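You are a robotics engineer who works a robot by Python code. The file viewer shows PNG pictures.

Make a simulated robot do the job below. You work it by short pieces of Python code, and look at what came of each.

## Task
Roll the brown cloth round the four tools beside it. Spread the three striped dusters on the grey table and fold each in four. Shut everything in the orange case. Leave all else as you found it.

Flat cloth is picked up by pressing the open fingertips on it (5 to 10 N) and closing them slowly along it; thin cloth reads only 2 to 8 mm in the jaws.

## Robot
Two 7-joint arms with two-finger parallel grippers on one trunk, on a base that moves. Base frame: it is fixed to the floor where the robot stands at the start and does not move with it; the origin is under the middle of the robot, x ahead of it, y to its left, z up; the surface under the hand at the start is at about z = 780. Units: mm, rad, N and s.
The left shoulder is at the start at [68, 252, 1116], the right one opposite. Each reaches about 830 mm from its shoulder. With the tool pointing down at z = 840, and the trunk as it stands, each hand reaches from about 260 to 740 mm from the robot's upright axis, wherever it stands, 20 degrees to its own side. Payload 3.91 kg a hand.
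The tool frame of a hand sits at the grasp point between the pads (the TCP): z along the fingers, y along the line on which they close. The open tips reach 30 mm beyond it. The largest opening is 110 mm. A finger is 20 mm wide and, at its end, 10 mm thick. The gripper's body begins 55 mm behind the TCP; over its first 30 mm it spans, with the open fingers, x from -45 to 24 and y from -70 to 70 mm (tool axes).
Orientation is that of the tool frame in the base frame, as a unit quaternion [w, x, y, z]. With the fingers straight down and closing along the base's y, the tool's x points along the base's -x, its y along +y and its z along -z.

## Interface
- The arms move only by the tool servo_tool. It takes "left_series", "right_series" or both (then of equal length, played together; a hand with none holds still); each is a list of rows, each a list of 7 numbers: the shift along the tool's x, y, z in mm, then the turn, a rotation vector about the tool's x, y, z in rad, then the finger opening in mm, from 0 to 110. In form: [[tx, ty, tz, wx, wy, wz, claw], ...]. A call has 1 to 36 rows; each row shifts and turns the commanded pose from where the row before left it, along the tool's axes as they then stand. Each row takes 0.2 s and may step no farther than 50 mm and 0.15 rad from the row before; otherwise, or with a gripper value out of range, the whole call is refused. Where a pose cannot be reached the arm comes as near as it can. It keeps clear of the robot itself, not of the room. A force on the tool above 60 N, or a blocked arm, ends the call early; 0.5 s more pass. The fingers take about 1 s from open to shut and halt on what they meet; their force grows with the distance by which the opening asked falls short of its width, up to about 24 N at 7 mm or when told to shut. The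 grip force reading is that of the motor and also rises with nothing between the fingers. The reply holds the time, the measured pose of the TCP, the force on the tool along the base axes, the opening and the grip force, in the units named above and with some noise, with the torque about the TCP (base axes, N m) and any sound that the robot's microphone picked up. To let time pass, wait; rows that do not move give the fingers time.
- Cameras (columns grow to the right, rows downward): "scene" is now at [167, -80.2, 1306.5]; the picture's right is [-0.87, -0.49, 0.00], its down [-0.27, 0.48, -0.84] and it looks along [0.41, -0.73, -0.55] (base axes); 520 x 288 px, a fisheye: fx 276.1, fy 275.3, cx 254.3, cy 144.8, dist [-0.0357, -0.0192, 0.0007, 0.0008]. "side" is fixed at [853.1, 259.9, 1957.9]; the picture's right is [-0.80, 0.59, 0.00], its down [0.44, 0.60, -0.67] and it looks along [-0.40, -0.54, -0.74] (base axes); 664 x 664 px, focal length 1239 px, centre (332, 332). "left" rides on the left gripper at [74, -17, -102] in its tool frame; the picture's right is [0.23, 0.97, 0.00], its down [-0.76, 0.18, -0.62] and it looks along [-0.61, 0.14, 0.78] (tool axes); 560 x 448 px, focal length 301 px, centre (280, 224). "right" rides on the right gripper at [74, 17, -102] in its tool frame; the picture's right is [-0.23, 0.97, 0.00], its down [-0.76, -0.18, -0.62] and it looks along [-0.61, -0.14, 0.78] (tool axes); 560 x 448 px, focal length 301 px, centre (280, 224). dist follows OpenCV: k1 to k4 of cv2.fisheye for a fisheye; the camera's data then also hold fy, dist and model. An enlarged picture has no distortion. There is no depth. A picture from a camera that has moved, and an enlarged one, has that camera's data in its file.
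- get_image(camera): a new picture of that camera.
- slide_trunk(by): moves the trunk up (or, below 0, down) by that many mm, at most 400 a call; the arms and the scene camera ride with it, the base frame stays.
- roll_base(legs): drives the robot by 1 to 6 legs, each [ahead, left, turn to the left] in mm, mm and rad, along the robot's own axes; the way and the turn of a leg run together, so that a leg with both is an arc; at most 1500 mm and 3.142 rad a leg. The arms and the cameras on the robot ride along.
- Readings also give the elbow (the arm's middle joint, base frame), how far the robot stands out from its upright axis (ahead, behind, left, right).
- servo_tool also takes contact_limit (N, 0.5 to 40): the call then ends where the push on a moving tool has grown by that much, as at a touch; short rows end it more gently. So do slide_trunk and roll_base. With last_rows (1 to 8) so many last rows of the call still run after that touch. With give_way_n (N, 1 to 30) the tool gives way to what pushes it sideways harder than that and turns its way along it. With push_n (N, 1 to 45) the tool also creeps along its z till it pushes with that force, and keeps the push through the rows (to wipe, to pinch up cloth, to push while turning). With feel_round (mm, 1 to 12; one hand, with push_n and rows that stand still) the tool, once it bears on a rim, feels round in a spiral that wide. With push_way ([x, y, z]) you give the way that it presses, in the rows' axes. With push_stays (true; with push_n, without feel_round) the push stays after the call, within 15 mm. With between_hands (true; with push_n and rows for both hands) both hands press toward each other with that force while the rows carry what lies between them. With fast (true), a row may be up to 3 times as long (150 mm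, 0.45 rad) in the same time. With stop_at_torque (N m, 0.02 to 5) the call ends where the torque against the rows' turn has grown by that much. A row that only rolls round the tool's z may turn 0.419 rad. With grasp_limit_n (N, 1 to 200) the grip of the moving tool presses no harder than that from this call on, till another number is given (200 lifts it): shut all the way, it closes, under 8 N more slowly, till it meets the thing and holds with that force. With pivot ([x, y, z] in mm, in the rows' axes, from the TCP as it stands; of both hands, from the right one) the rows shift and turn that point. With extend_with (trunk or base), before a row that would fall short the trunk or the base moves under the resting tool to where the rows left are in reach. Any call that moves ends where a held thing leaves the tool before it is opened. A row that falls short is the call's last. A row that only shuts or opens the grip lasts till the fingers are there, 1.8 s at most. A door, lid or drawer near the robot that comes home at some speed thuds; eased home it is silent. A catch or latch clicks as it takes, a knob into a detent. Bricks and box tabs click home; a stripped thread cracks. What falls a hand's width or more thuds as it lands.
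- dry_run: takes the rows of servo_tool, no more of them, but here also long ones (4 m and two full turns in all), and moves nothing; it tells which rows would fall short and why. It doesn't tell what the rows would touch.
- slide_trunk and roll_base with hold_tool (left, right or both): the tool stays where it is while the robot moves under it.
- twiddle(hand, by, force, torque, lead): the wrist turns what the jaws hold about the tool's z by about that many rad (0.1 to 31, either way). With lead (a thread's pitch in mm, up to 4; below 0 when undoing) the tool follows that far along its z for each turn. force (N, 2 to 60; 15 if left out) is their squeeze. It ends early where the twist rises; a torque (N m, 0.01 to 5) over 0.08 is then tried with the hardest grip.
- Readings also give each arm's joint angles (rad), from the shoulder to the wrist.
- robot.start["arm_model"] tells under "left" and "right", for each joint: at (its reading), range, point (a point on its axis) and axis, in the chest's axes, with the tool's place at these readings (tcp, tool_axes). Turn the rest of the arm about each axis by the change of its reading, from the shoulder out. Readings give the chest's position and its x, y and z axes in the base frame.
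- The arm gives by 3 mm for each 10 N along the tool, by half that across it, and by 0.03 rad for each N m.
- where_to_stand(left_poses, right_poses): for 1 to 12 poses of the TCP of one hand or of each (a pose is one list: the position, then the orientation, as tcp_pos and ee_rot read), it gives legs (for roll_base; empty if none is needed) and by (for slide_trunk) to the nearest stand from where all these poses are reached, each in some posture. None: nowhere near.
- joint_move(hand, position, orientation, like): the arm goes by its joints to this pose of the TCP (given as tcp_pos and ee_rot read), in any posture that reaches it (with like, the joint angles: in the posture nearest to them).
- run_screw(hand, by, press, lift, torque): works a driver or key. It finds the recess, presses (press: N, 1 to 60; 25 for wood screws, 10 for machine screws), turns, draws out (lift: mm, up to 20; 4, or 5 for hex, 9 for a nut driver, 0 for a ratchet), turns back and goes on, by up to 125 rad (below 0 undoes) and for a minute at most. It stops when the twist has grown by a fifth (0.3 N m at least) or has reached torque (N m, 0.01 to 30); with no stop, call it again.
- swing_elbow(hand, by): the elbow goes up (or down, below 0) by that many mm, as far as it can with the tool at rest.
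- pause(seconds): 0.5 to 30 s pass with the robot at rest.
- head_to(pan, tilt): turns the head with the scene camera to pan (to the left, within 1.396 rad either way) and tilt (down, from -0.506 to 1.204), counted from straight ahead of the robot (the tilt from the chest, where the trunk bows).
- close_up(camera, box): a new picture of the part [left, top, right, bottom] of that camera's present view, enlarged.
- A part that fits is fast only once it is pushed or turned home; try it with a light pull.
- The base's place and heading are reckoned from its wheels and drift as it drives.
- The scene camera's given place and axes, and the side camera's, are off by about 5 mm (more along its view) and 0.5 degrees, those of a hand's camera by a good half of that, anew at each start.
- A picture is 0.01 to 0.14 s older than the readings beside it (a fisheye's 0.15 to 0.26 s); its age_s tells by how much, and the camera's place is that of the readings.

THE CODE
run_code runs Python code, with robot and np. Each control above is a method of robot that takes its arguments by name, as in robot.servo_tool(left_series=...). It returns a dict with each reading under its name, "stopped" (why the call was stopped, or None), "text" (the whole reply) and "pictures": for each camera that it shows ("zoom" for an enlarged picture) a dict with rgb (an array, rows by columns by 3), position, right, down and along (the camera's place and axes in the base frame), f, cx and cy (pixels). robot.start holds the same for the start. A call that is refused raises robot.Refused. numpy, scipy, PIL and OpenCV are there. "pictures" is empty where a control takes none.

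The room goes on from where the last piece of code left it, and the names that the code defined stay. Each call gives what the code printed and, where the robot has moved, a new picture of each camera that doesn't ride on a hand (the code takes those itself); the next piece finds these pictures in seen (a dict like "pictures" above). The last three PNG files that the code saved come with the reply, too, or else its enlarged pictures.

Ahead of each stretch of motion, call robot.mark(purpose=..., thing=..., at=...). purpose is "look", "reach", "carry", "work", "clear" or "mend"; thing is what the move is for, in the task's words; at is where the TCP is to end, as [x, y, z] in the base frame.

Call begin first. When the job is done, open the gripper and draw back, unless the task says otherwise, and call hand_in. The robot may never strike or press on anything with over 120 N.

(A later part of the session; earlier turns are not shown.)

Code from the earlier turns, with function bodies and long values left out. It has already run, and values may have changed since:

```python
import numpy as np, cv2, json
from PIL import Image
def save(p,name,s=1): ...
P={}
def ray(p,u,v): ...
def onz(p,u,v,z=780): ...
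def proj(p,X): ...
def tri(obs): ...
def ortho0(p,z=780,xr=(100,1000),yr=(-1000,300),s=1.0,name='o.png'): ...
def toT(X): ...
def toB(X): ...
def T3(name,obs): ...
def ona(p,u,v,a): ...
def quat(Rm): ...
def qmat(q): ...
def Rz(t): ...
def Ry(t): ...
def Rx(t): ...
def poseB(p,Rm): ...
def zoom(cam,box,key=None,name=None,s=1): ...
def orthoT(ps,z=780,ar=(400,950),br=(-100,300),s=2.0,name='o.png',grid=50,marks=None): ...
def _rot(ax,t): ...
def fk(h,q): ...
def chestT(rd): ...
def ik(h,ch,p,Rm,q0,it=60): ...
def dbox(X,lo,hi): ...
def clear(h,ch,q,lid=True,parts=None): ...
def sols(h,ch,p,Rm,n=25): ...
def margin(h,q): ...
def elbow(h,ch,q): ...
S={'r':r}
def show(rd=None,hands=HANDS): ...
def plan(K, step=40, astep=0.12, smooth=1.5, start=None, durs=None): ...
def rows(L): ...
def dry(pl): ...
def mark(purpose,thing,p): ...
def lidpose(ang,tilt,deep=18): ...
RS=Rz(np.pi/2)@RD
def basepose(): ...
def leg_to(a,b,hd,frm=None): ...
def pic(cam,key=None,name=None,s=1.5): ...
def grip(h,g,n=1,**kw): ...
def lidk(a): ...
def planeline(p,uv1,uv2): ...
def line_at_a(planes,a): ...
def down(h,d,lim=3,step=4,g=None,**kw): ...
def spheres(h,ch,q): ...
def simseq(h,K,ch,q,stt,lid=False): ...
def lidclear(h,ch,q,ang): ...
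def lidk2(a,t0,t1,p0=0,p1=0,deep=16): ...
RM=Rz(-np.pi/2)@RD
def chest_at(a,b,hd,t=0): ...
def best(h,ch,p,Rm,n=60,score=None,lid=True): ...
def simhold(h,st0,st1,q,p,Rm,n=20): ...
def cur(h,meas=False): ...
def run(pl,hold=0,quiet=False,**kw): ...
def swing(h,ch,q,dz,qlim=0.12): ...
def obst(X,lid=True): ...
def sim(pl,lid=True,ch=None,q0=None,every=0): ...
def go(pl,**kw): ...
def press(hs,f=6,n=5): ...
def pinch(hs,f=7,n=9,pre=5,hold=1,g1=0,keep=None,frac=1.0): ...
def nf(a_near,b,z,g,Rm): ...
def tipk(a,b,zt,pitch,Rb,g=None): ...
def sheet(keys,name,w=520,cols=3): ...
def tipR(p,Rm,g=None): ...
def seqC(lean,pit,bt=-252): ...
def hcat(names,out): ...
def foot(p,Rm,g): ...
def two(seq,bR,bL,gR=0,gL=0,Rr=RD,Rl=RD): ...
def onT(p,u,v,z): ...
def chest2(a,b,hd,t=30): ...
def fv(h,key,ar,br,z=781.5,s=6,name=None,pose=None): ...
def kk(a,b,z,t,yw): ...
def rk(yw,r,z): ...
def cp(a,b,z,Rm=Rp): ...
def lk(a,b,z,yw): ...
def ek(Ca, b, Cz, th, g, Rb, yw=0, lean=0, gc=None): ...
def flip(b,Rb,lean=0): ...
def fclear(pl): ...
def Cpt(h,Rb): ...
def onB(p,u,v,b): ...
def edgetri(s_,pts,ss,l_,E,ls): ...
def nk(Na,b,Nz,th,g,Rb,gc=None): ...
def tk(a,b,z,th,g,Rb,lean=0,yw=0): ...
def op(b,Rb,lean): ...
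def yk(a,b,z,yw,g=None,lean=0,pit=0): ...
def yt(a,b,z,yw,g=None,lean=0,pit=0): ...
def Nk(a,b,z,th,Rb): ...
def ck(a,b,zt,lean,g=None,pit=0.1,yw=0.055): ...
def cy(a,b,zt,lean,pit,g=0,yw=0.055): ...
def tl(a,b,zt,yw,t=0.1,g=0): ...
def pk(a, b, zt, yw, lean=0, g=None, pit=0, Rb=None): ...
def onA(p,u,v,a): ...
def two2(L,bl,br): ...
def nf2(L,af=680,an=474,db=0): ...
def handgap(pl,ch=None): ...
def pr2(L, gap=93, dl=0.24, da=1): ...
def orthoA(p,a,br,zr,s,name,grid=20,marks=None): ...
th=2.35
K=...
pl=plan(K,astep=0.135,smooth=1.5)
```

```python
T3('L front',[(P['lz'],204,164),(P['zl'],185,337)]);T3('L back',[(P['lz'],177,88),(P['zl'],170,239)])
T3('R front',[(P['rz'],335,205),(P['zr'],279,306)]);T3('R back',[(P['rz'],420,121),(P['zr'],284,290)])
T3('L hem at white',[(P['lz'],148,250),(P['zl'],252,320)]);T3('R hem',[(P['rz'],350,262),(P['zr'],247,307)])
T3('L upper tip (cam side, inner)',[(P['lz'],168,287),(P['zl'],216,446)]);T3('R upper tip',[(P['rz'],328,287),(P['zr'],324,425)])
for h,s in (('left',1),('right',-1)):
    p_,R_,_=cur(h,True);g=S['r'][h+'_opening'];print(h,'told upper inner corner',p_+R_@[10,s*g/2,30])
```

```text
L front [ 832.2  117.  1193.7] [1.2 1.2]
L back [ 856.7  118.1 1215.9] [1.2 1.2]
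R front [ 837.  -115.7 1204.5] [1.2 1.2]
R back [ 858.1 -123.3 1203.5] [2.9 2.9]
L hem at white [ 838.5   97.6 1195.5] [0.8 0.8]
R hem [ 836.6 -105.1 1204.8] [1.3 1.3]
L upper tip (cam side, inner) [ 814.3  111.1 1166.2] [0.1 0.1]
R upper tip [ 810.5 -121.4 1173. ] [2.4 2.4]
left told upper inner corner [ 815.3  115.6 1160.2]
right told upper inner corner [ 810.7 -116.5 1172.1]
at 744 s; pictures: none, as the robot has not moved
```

```python
K={'left':[tk(837,107,1185,th,29,RM),tk(837,107,1209,th,29,RM)],'right':[tk(836,-97,1196,th,27,RS),tk(836,-97,1223,th,27,RS)]}
go(plan(K,step=[14,9],smooth=0.7))
zoom('left',[200,100,400,260],'lz','a.png',1);zoom('right',[160,90,360,250],'rz','b.png',1);hcat(['a.png','b.png'],'c.png')
```

```text
sim left worst (101, 'wallB', 'body', 4) arm (148, 'caseL', 'wrist', 0) ok True q [2.11, 0.13, -2.11, 1.03, -0.56, -1.48, 0.69]
 sim right worst (66, 'caseL', 'wrist', 0) arm (66, 'caseL', 'wrist', 0) ok True q [1.87, 0.18, -1.52, 0.83, -1.29, -0.96, 0.98]
dry 7 rows: every row is in reach
t 745.8 stopped: None | base [ 61.8 137.1] -0.178 chest z 1155.7
  left p [ 815.5  106.7 1188. ] z [0.71, 0.0, 0.7] x [-0.0, 1.0, 0.0] F [ 1.8 -1.  -4.3] op 28.1 gf 0.1 el [ 497.5  332.2 1159.9] q [2.1, 0.13, -2.09, 1.03, -0.58, -1.47, 0.68]
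  right p [ 815.6  -97.4 1201.7] z [0.71, 0.0, 0.7] x [0.0, -1.0, 0.0] F [-0.6  0.5 -0.8] op 26.9 gf 0.1 el [ 393.8 -208.8 1096.9] q [1.87, 0.18, -1.51, 0.82, -1.31, -0.96, 0.99]
   * left joints allow a turn about the tool's z of [3.84, -2.443]
   * right joints allow a turn about the tool's z of [1.92, -4.189]
   * stops so far 1
at 746 s; pictures: scene, side, a.png, b.png, c.png
```

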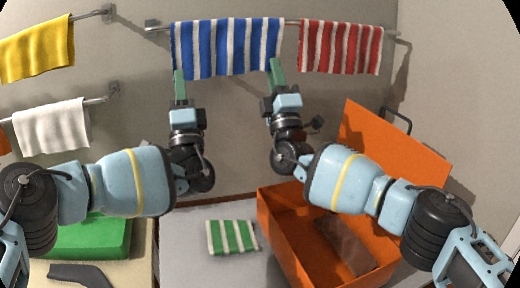

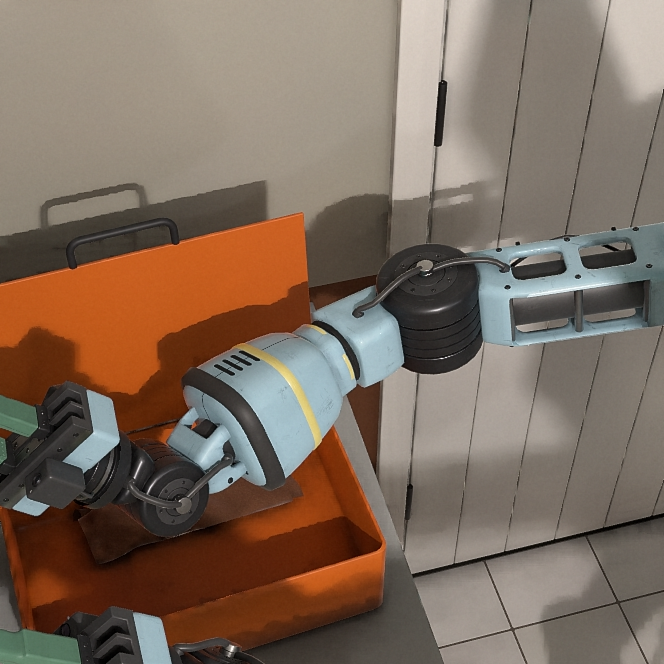

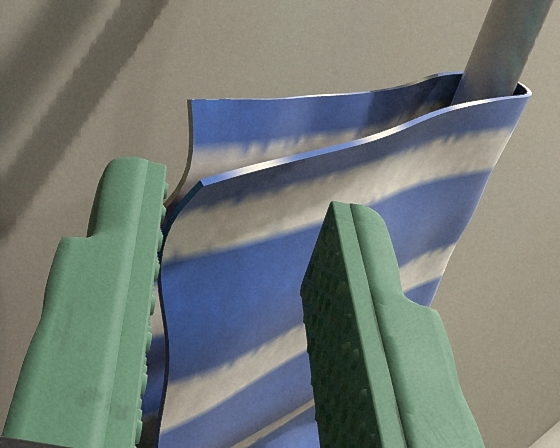

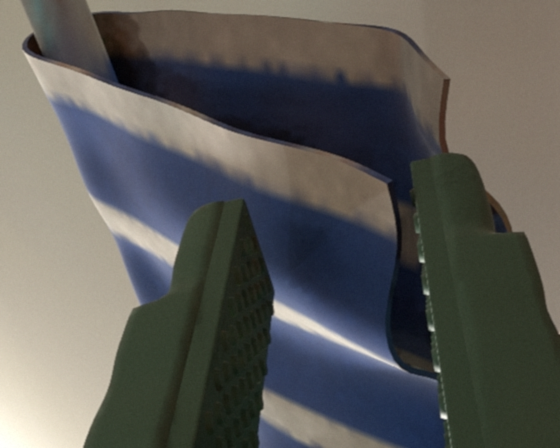

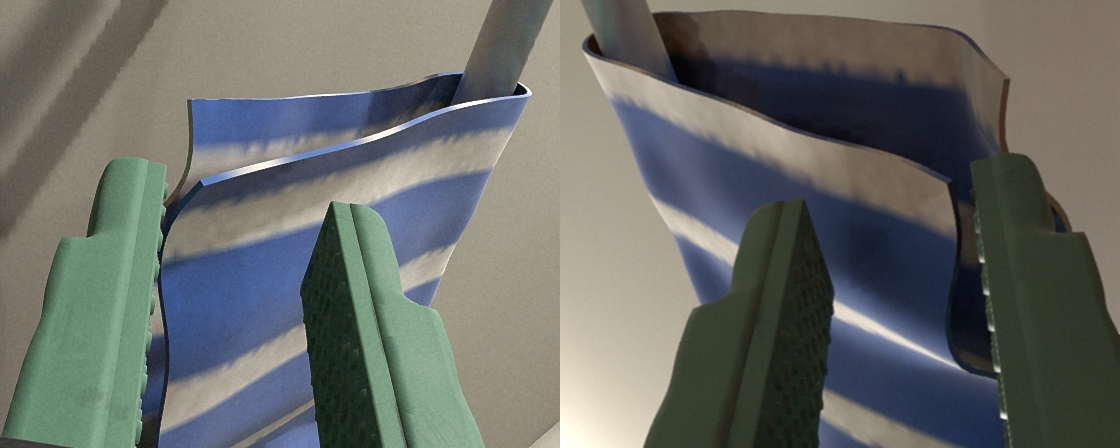

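```python
run(plan({'left':[tk(837,107,1210,th,0,RM)],'right':[tk(833,-97,1223,th,0,RS)]},durs=[4],smooth=0),hold=2)
mark('carry','blue duster',(495,200,812))
run(plan({'left':[tk(805,107,1200,th-0.15,0,RM)],'right':[tk(805,-97,1205,th-0.15,0,RS)]},step=14,smooth=0.7),hold=1)
pic('left','l','l.png',1); pic('right','r','r.png',1);hcat(['l.png','r.png'],'d.png')
```

```text
t 747.3 stopped: None | base [ 61.8 137.1] -0.178 chest z 1155.7
  left p [ 815.8  106.3 1189. ] z [0.71, 0.0, 0.7] x [-0.0, 1.0, 0.0] F [ 1.6 -1.1 -4.2] op 1.8 gf 23.9 el [ 497.5  332.2 1159.9] q [2.1, 0.13, -2.09, 1.03, -0.58, -1.47, 0.68]
  right p [ 811.8  -97.2 1202. ] z [0.71, -0.0, 0.7] x [0.0, -1.0, -0.0] F [-0.6  0.3 -0.8] op 2.1 gf 23.4 el [ 391.8 -214.9 1096. ] q [1.86, 0.2, -1.5, 0.87, -1.29, -0.96, 0.96]
   * left_mean force [1.12, -1.44, -4.28]
   * right_mean force [-0.48, 0.48, -0.81]
   * left joints allow a turn about the tool's z of [3.84, -2.443]
   * right joints allow a turn about the tool's z of [2.094, -4.014]
   * stops so far 1
t 748.8 stopped: None | base [ 61.8 137.1] -0.178 chest z 1155.2
  left p [ 780.5  106.3 1183. ] z [0.81, -0.0, 0.59] x [-0.0, 1.0, 0.0] F [ 2.4 -0.7 -3.6] op 1.8 gf 23.7 el [ 498.7  362.8 1184. ] q [2.18, 0.22, -2.07, 1.34, -0.44, -1.54, 0.54]
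  right p [ 779.5  -96.5 1187.3] z [0.81, 0.0, 0.59] x [0.0, -1.0, -0.0] F [-0.6  0.1 -0.6] op 2.1 gf 22.5 el [ 369.4 -268.5 1084.2] q [1.82, 0.37, -1.44, 1.25, -1.06, -0.9, 0.63]
   * left joints allow a turn about the tool's z of [3.84, -2.793]
   * right joints allow a turn about the tool's z of [2.443, -4.189]
   * stops so far 1
at 749 s; pictures: scene, side, l.png, r.png, d.png
```

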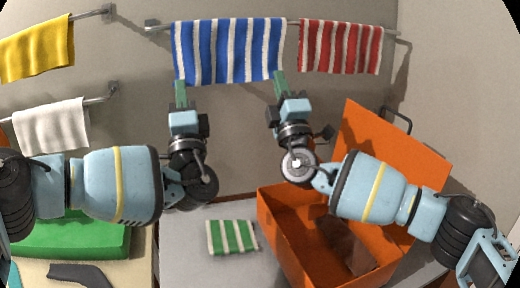

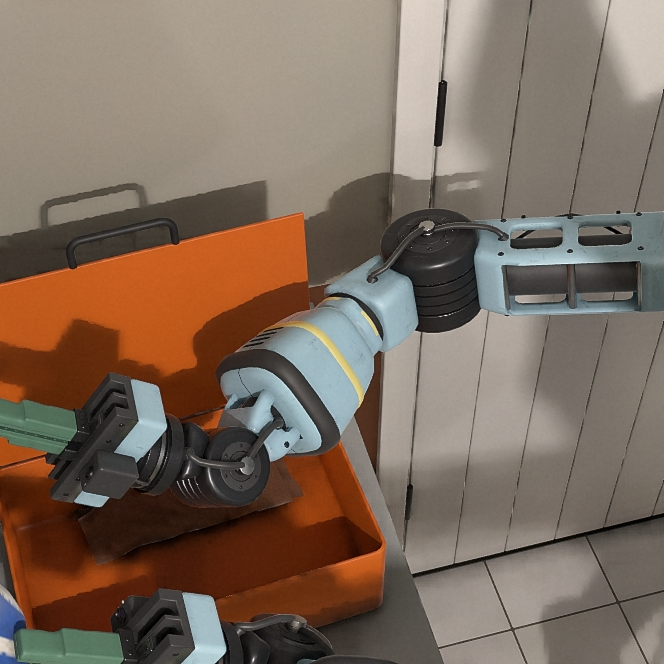

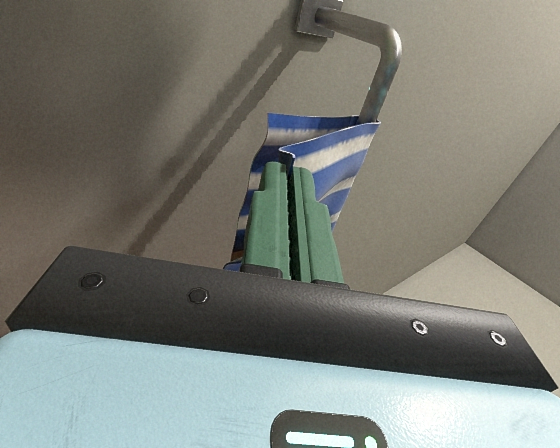

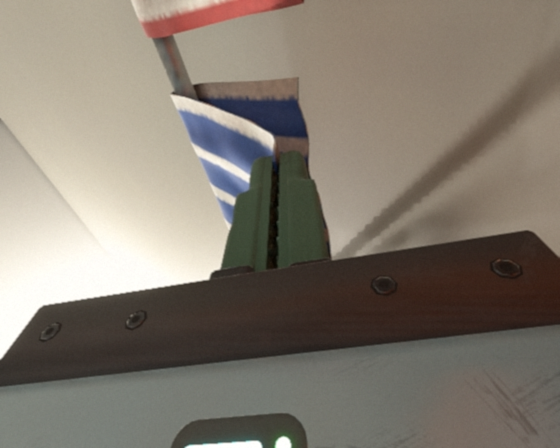

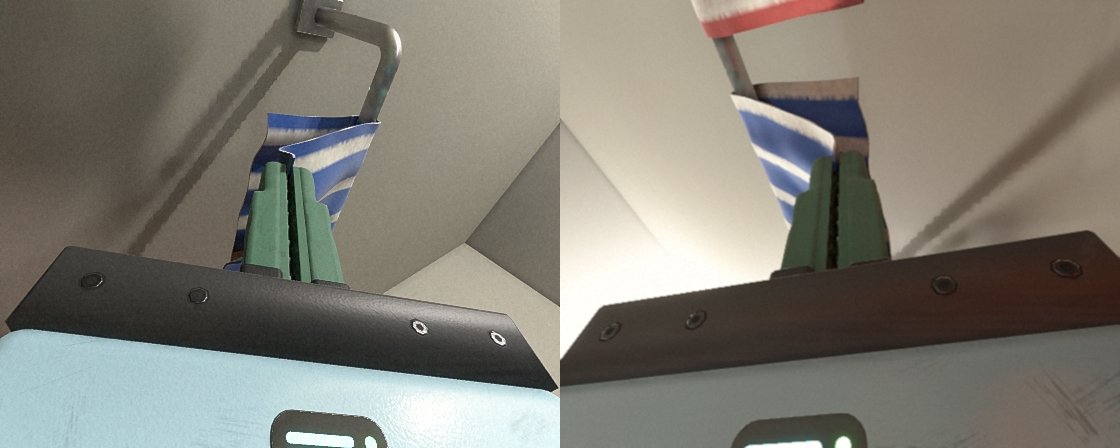

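```python
def two3(L): return {'left':[tk(a,b+w,z,p,g,RM) for a,b,w,z,p,g in L],'right':[tk(a,b,z,p,g,RS) for a,b,w,z,p,g in L]}
K=two3([(730,-95,208,1215,1.8,0),(615,-80,214,1215,1.25,0),(640,-25,216,1150,0.75,0),(715,-13,218,1060,0.4,0)])
pl=plan(K,step=[22,22,26,26],astep=0.11,smooth=1.5)
sim(pl,every=4)
go(pl,hold=2)
rd=robot.head_to(pan=0.16,tilt=1.0);S['r']=rd
zoom('scene',[170,5,350,165],'z','z.png',1.3);pic('left','l','l.png',1); pic('right','r','r.png',1);hcat(['z.png','l.png','r.png'],'d.png')
```

```text
left 0 True [ 780.7  107.  1182.3] el [ 498.4  363.7 1184. ] [2.18, 0.23, -2.07, 1.35, -0.44, -1.54, 0.54] (148, 'wallB', 'body')
    left 4 True [ 713.7  112.1 1204. ] el [ 489.   407.5 1227.8] [2.31, 0.36, -1.91, 1.78, -0.07, -1.61, 0.28] (219, 'rail', 'body')
    left 8 True [ 629.1  126.2 1218.4] el [ 475.8  432.3 1259.3] [2.4, 0.43, -1.66, 2.06, 0.47, -1.76, 0.12] (275, 'rail', 'body')
    left 12 True [ 600.9  158.8 1201.6] el [ 470.2  462.6 1254.9] [2.38, 0.53, -1.45, 2.07, 0.94, -1.79, 0.01] (273, 'rail', 'body')
    left 16 True [ 644.9  195.2 1146.5] el [ 471.8  488.4 1221.6] [2.27, 0.61, -1.41, 1.85, 1.21, -1.69, -0.22] (210, 'rail', 'body')
    left 20 True [ 703.3  205.  1087.6] el [ 483.8  468.7 1193.7] [2.17, 0.55, -1.44, 1.52, 1.32, -1.62, -0.45] (166, 'rail', 'body')
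 sim left worst (148, 'wallB', 'body', 0) arm (178, 'rail', 'wrist', 20) ok True q [2.17, 0.55, -1.44, 1.52, 1.32, -1.62, -0.45]
    right 0 True [ 779.5  -96.5 1187.3] el [ 369.1 -268.4 1084.5] [1.82, 0.37, -1.44, 1.25, -1.06, -0.9, 0.63] (66, 'lid', 'elbow')
    right 4 True [ 713.5  -95.2 1204.8] el [ 334.3 -330.6 1117.9] [1.91, 0.59, -1.41, 1.75, -0.36, -0.97, 0.07] (72, 'lid', 'fore')
    right 8 True [ 629.1  -85.6 1218.4] el [ 308.4 -358.3 1180.6] [2.13, 0.7, -1.39, 2.07, 0.38, -1.25, -0.23] (99, 'wallR', 'elbow')
    right 12 True [ 600.9  -56.1 1201.6] el [ 324.9 -331.8 1217.8] [2.25, 0.6, -1.34, 2.0, 0.92, -1.45, -0.35] (118, 'lid', 'elbow')
    right 16 True [ 644.9  -21.4 1146.5] el [ 367.3 -269.4 1214.1] [2.22, 0.37, -1.37, 1.6, 1.2, -1.51, -0.54] (96, 'lid', 'elbow')
    right 20 True [ 703.3  -13.  1087.6] el [ 395.9 -203.9 1194.2] [2.15, 0.16, -1.41, 1.11, 1.33, -1.5, -0.81] (109, 'lid', 'elbow')
 sim right worst (66, 'lid', 'elbow', 0) arm (66, 'lid', 'elbow', 0) ok True q [2.15, 0.16, -1.41, 1.11, 1.33, -1.5, -0.81]
 sim left worst (148, 'wallB', 'body', 0) arm (178, 'rail', 'wrist', 20) ok True q [2.17, 0.55, -1.44, 1.52, 1.32, -1.62, -0.45]
 sim right worst (66, 'lid', 'elbow', 0) arm (66, 'lid', 'elbow', 0) ok True q [2.15, 0.16, -1.41, 1.11, 1.33, -1.5, -0.81]
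dry 20 rows: every row is in reach
t 753.5 stopped: None | base [ 61.7 137. ] -0.178 chest z 1157.8
  left p [ 703.3  204.6 1087.7] z [0.39, 0.0, -0.92] x [0.0, 1.0, 0.0] F [-0.3  0.7  0.4] op 1.8 gf 24.4 el [ 483.6  466.9 1192.9] q [2.15, 0.55, -1.43, 1.52, 1.3, -1.62, -0.46]
  right p [ 703.4  -12.9 1087. ] z [0.4, -0.0, -0.92] x [-0.01, -1.0, -0.0] F [-0.7 -0.2 -0.5] op 2.1 gf 22.3 el [ 395.9 -203.6 1192. ] q [2.13, 0.16, -1.39, 1.12, 1.3, -1.51, -0.8]
   * left_mean force [0.55, 0.82, 0.08]
   * right_mean force [-0.57, 0.19, -0.55]
   * left joints allow a turn about the tool's z of [2.443, -3.665]
   * right joints allow a turn about the tool's z of [4.363, -2.094]
   * stops so far 1
at 756 s; pictures: scene, side, l.png, r.png, d.png
```

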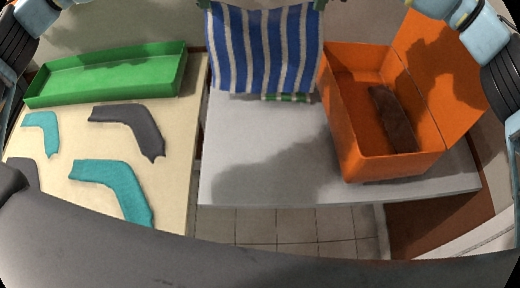

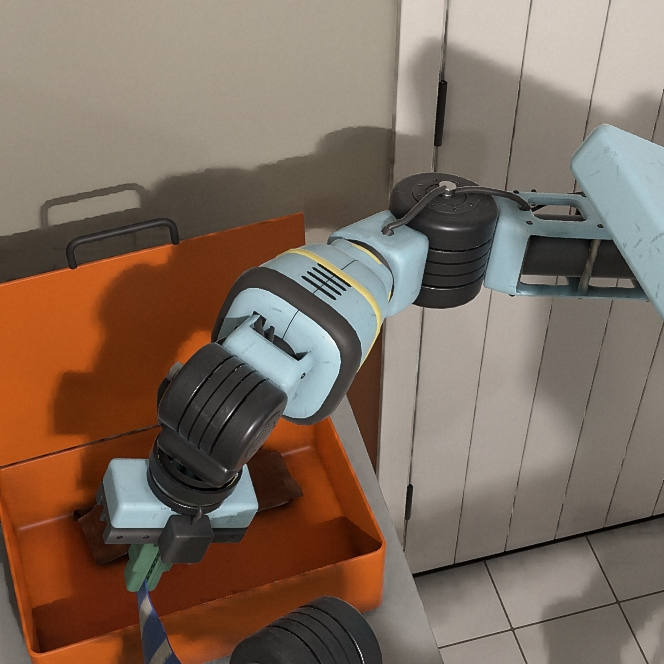

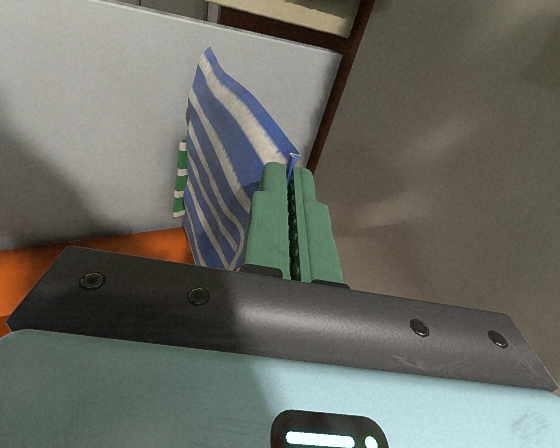

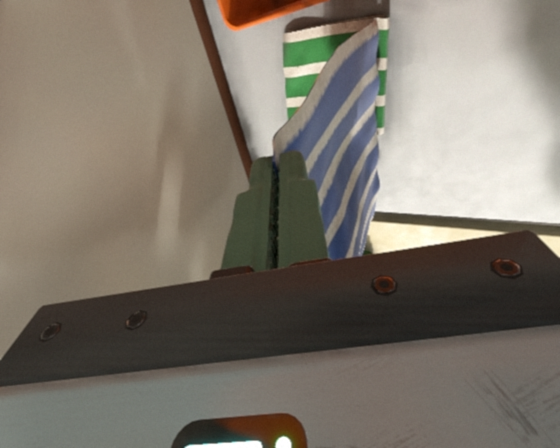

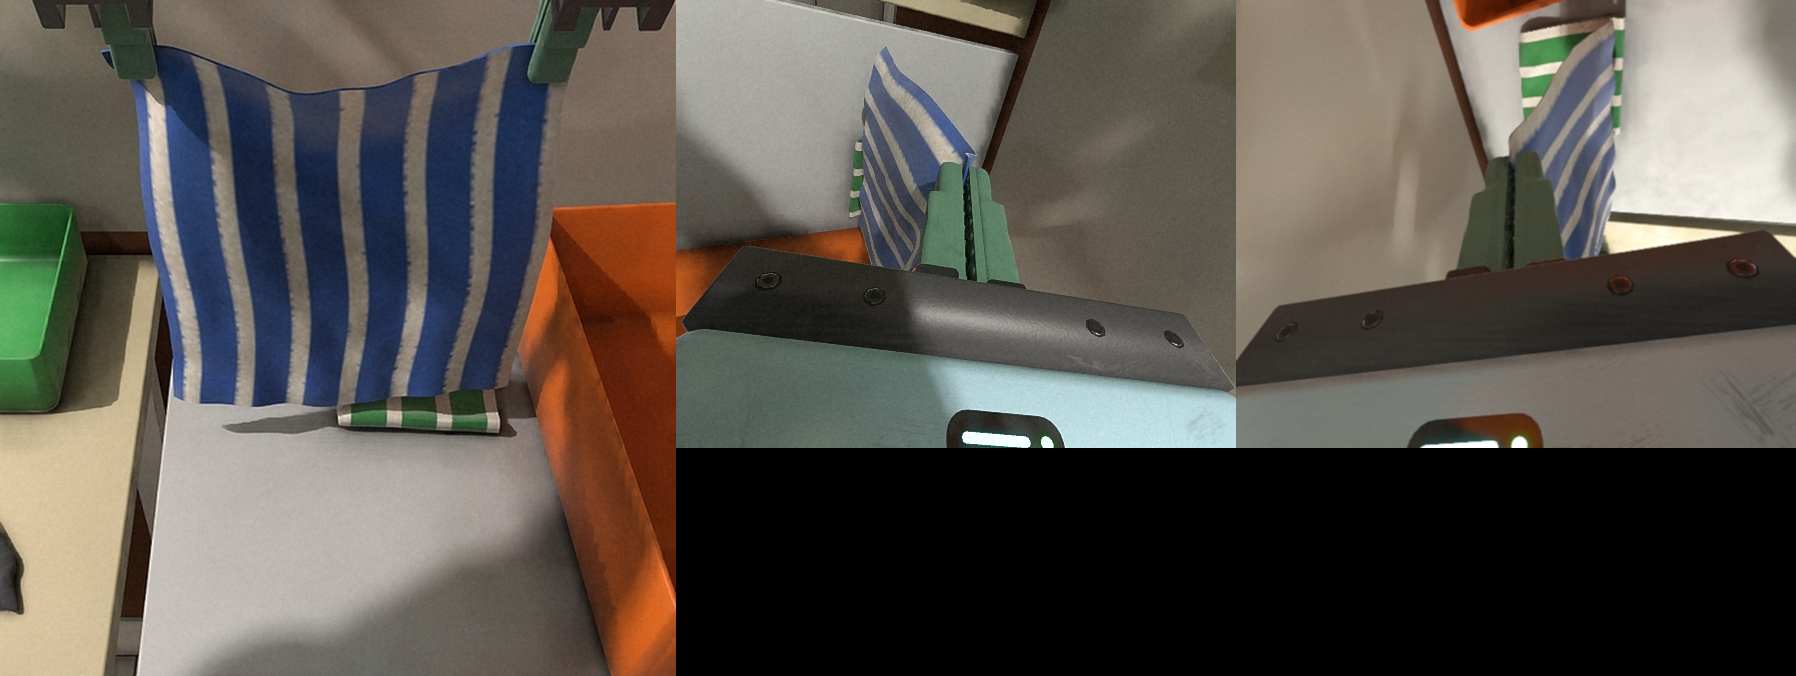

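```python
for nm,(u,v) in {'BL':(174,402),'BR':(510,386),'Bmid':(340,403),'TL':(102,52),'TR':(570,60)}.items():
    print(nm,[onA(P['z'],u/1.3,v/1.3,a).round(0).tolist() for a in (705,718)])
K=two3([(712,-14,220,1035,0.4,0),(704,-14,220,1003,0.4,0),(590,-14,220,897,0.35,0),(502,-14,220,828,0.35,0),(464,-14,220,801,0.4,0),(453,-14,220,787,0.42,0)])
pl=plan(K,step=[20,16,26,24,18,10],smooth=1.5)
mark('work','blue duster (spread)',K['left'][-1][0])
go(pl,hold=1)
zoom('scene',[185,80,325,210],'z','z.png',1.2)
orthoT(P['z'],z=782,ar=(410,740),br=(-60,250),s=2,name='o.png',grid=20);hcat(['z.png','o.png'],'c.png')
pic('left','l','l.png',1); pic('right','r','r.png',1); hcat(['l.png','r.png'],'lr.png');Image.open('c.png').save('c.png')
```

```text
BL [[705.0, 213.0, 814.0], [718.0, 215.0, 800.0]]
BR [[705.0, -37.0, 826.0], [718.0, -42.0, 812.0]]
Bmid [[705.0, 88.0, 810.0], [718.0, 87.0, 796.0]]
TL [[705.0, 215.0, 1069.0], [718.0, 218.0, 1062.0]]
TR [[705.0, -24.0, 1062.0], [718.0, -28.0, 1055.0]]
 sim left worst (68, 'cream', 'body', 20) arm (149, 'cream', 'fore', 20) ok True q [1.63, 0.63, -1.81, 2.34, 0.63, -1.63, 0.4]
 sim right worst (40, 'caseL', 'cam', 15) arm (64, 'lid', 'elbow', 9) ok True q [1.64, 0.55, -1.75, 2.19, 0.67, -1.45, -0.01]
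dry 20 rows: every row is in reach
t 760.2 stopped: None | base [ 61.8 137.1] -0.178 chest z 1154.8
  left p [439.8 206.  816.6] z [0.4, -0.0, -0.92] x [-0.0, 1.0, -0.0] F [0.4 1.3 0.1] op 1.8 gf 24.1 el [ 458.7  496.3 1037.1] q [1.66, 0.63, -1.82, 2.35, 0.65, -1.63, 0.41]
  right p [440.7 -15.3 816.2] z [0.4, -0.0, -0.92] x [0.0, -1.0, 0.0] F [-0.5  0.  -0.4] op 2.1 gf 22.9 el [ 323.5 -316.7 1037.1] q [1.67, 0.55, -1.76, 2.2, 0.69, -1.45, -0.0]
   * left joints allow a turn about the tool's z of [4.014, -4.014]
   * right joints allow a turn about the tool's z of [4.363, -3.665]
   * stops so far 1
at 760 s; pictures: scene, side, r.png, lr.png, c.png
```

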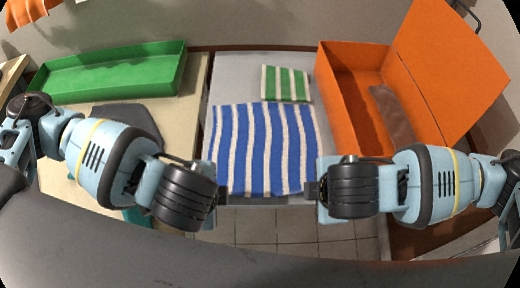

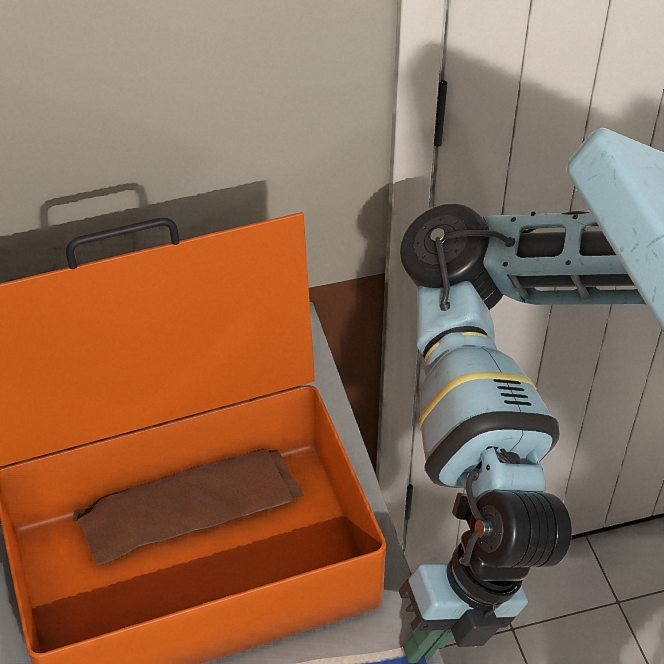

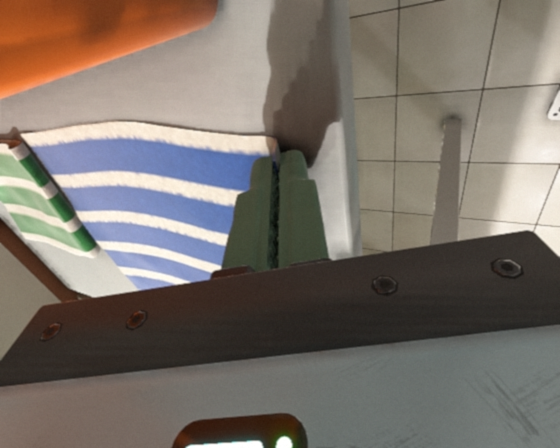

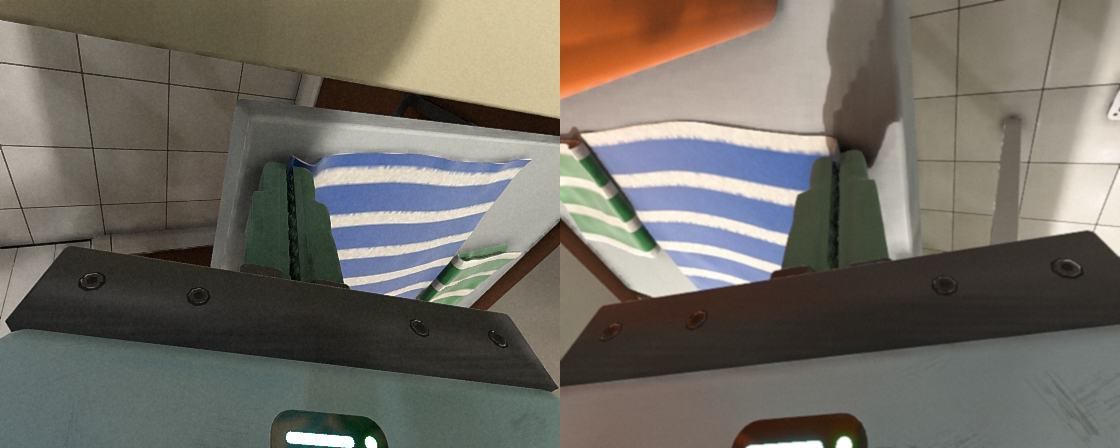

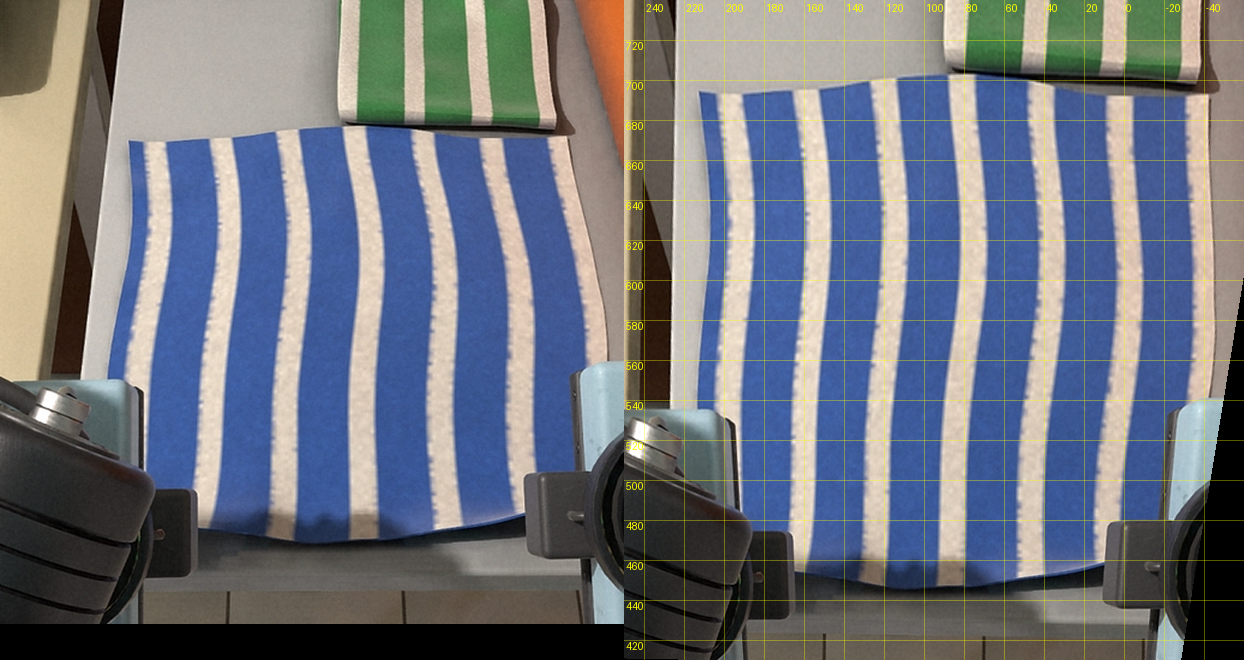

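```python
K=two3([(447,-14,220,786,0.35,0),(438,-14,220,788,0.3,18),(424,-14,220,787,0.25,18),(424,-14,220,812,0.2,24)])
run(plan(K,step=[8,10,9,14],durs=[0,1.5,0,0],smooth=0.7),quiet=True)
K={'left':[pk(560,165,838,-0.7,0,34,Rb=RM),pk(668,90,815,-np.pi/2,0,34,Rb=RM)],
   'right':[pk(445,30,835,-0.7,0.0,34,0.1,Rb=RS),pk(468,92,815,-np.pi/2,0,34,Rb=RS)]}
pl=plan(K,step=[35,35],astep=0.135,smooth=1.2);handgap(pl)
mark('reach','blue duster, middle line',K['right'][-1][0])
go(pl,hold=2)
zoom('scene',[185,80,325,210],'z','z.png',1.2)
orthoT(P['z'],z=782,ar=(410,730),br=(-70,240),s=2,name='o.png',grid=20)
pic('left','l','l.png',1); pic('right','r','r.png',1)
fv('left','l',(410,730),(-70,240),z=781,s=2,name='a.png');fv('right','r',(410,730),(-70,240),z=781,s=2,name='b.png');hcat(['o.png','a.png','b.png'],'c.png')
```

```text
hand gap (39, 14, 'fore', 'wrist')
 sim left worst (94, 'caseL', 'body', 14) arm (159, 'caseL', 'wrist', 14) ok True q [1.86, 0.16, -1.65, 1.03, 1.48, -1.4, -2.08]
 sim right worst (49, 'caseN', 'body', 0) arm (72, 'caseL', 'fore', 14) ok True q [1.56, 0.16, -1.4, 1.74, 1.13, -1.72, 1.32]
dry 14 rows: every row is in reach
t 765.4 stopped: None | base [ 61.7 137. ] -0.178 chest z 1154.7
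  left p [667.9  89.8 844.7] z [-0.0, 0.0, -1.0] x [1.0, -0.0, -0.0] F [-1.   0.1  0. ] op 34.5 gf 0.1 el [ 494.1  338.5 1086.9] q [1.85, 0.16, -1.63, 1.02, 1.47, -1.41, -2.09]
  right p [468.7  91.9 844.4] z [-0.0, 0.0, -1.0] x [-1.0, 0.0, 0.0] F [-0.7 -0.2 -0.5] op 34.5 gf 0.0 el [ 367.4 -198.4 1003.1] q [1.57, 0.16, -1.41, 1.73, 1.14, -1.71, 1.32]
   * left_mean force [-0.7, 0.38, -0.16]
   * right_mean force [-0.71, 0.2, -0.48]
   * left joints allow a turn about the tool's z of [0.873, -5.061]
   * right joints allow a turn about the tool's z of [1.745, -4.363]
   * stops so far 1
at 765 s; pictures: scene, side, a.png, b.png, c.png
```

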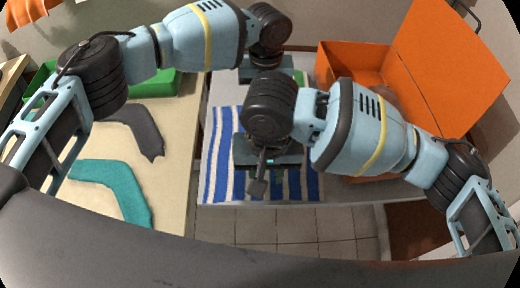

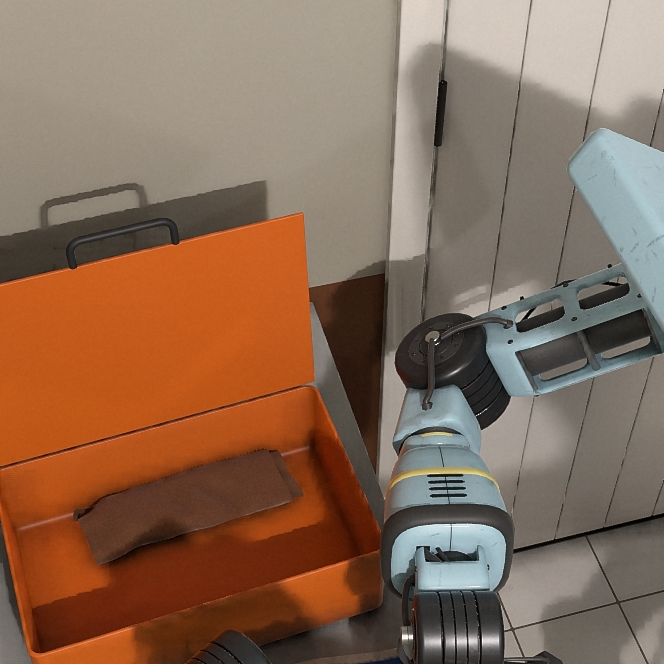

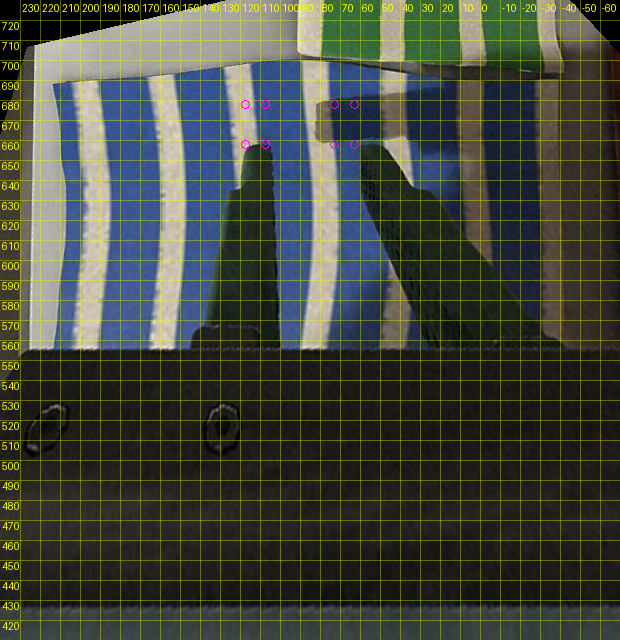

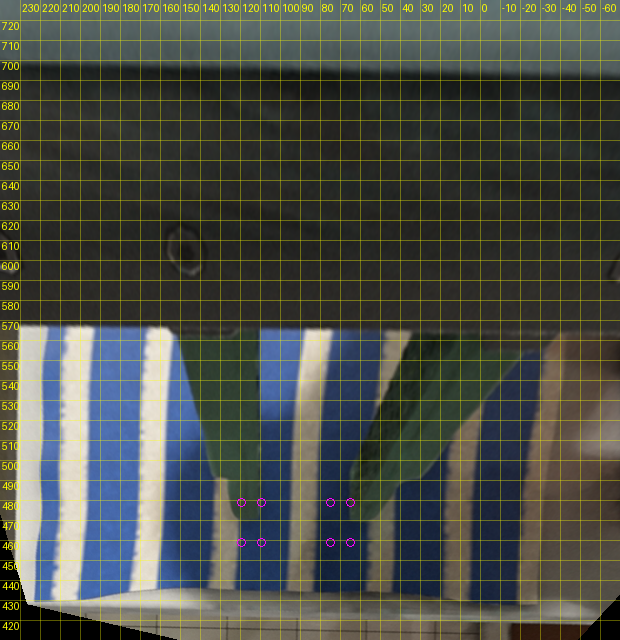

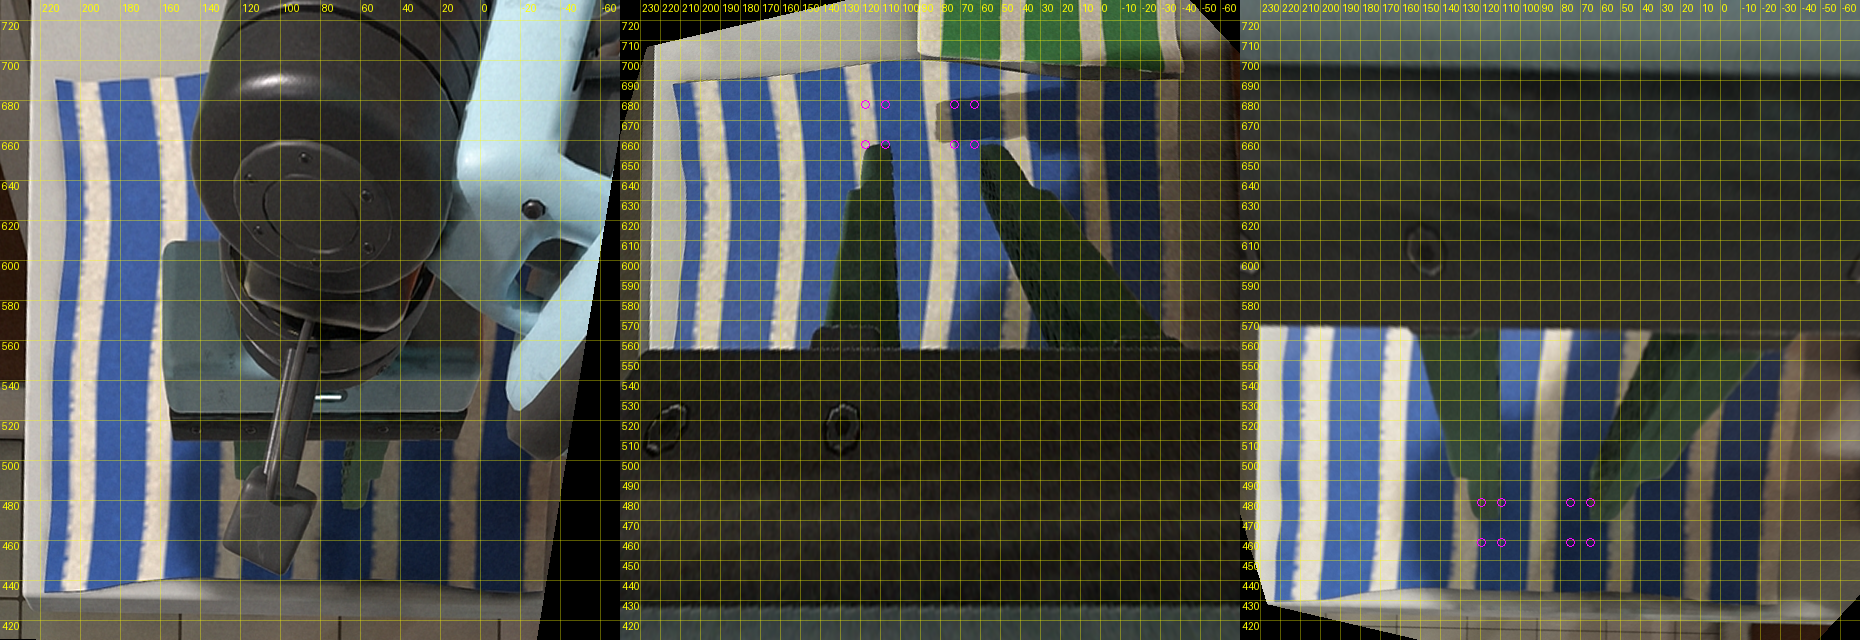

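```python
K={'left':[pk(670,90,782,-np.pi/2+0.03,0,34,Rb=RM)],'right':[pk(460,96,782,-np.pi/2,0,34,Rb=RS)]}
mark('work','blue duster (first fold)',(458,135,812))
run(plan(K,step=10,smooth=0.6),quiet=True)
pinch(['left','right'],f=6,n=7,pre=3)
KA=nf2([(94,800,0,0),(70,875,0.05,0),(10,914,0.1,0)],af=668,an=458,db=0)
go(plan(KA,step=[10,24,26],smooth=1.2),hold=1)
pic('left','l','l.png',1); pic('right','r','r.png',1); hcat(['l.png','r.png'],'c.png')
```

```text
t 774.1 stopped: None | base [ 61.8 137.1] -0.178 chest z 1154.6
  left p [670.   89.7 808.2] z [0.01, -0.0, -1.0] x [1.0, 0.03, 0.01] F [-0.5 -0.4  5.8] op 3.9 gf 2.4 el [ 488.8  330.1 1065.9] q [1.79, 0.13, -1.63, 0.95, 1.43, -1.36, -2.09]
  right p [459.3  96.4 810.8] z [0.0, 0.0, -1.0] x [-1.0, -0.0, -0.0] F [-0.1  0.8  5.5] op 4.1 gf 3.3 el [ 358.7 -195.3  984.9] q [1.51, 0.16, -1.45, 1.72, 1.07, -1.66, 1.32]
   * left_mean force [-0.51, 0.14, 5.68]
   * right_mean force [-0.2, 0.62, 5.82]
   * left joints allow a turn about the tool's z of [0.873, -5.061]
   * right joints allow a turn about the tool's z of [1.92, -4.363]
   * stops so far 1
 sim left worst (80, 'table', 'body', 0) arm (135, 'caseL', 'wrist', 0) ok True q [1.97, -0.01, -1.51, 0.85, 1.55, -1.5, -2.1]
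 sim right worst (54, 'caseN', 'fore', 0) arm (54, 'caseN', 'fore', 0) ok True q [1.71, 0.32, -1.27, 1.94, 1.33, -1.95, 1.36]
dry 10 rows: every row is in reach
t 776.5 stopped: None | base [ 61.8 137.1] -0.178 chest z 1155.1
  left p [668.3  12.9 942.3] z [-0.0, -0.1, -0.99] x [1.0, -0.0, -0.0] F [-0.3  0.4  0.2] op 2.3 gf 24.5 el [ 487.   281.2 1129.1] q [1.96, -0.01, -1.5, 0.85, 1.53, -1.5, -2.11]
  right p [458.6  13.1 942.9] z [0.0, -0.11, -0.99] x [-1.0, 0.0, -0.0] F [-0.7  0.1 -0.8] op 2.3 gf 24.0 el [ 376.1 -263.5 1116.9] q [1.92, 0.35, -1.51, 1.94, 1.48, -1.73, 1.4]
   * left joints allow a turn about the tool's z of [0.873, -5.061]
   * right joints allow a turn about the tool's z of [1.571, -4.363]
   * stops so far 1
at 777 s; pictures: scene, side, l.png, r.png, c.png
```

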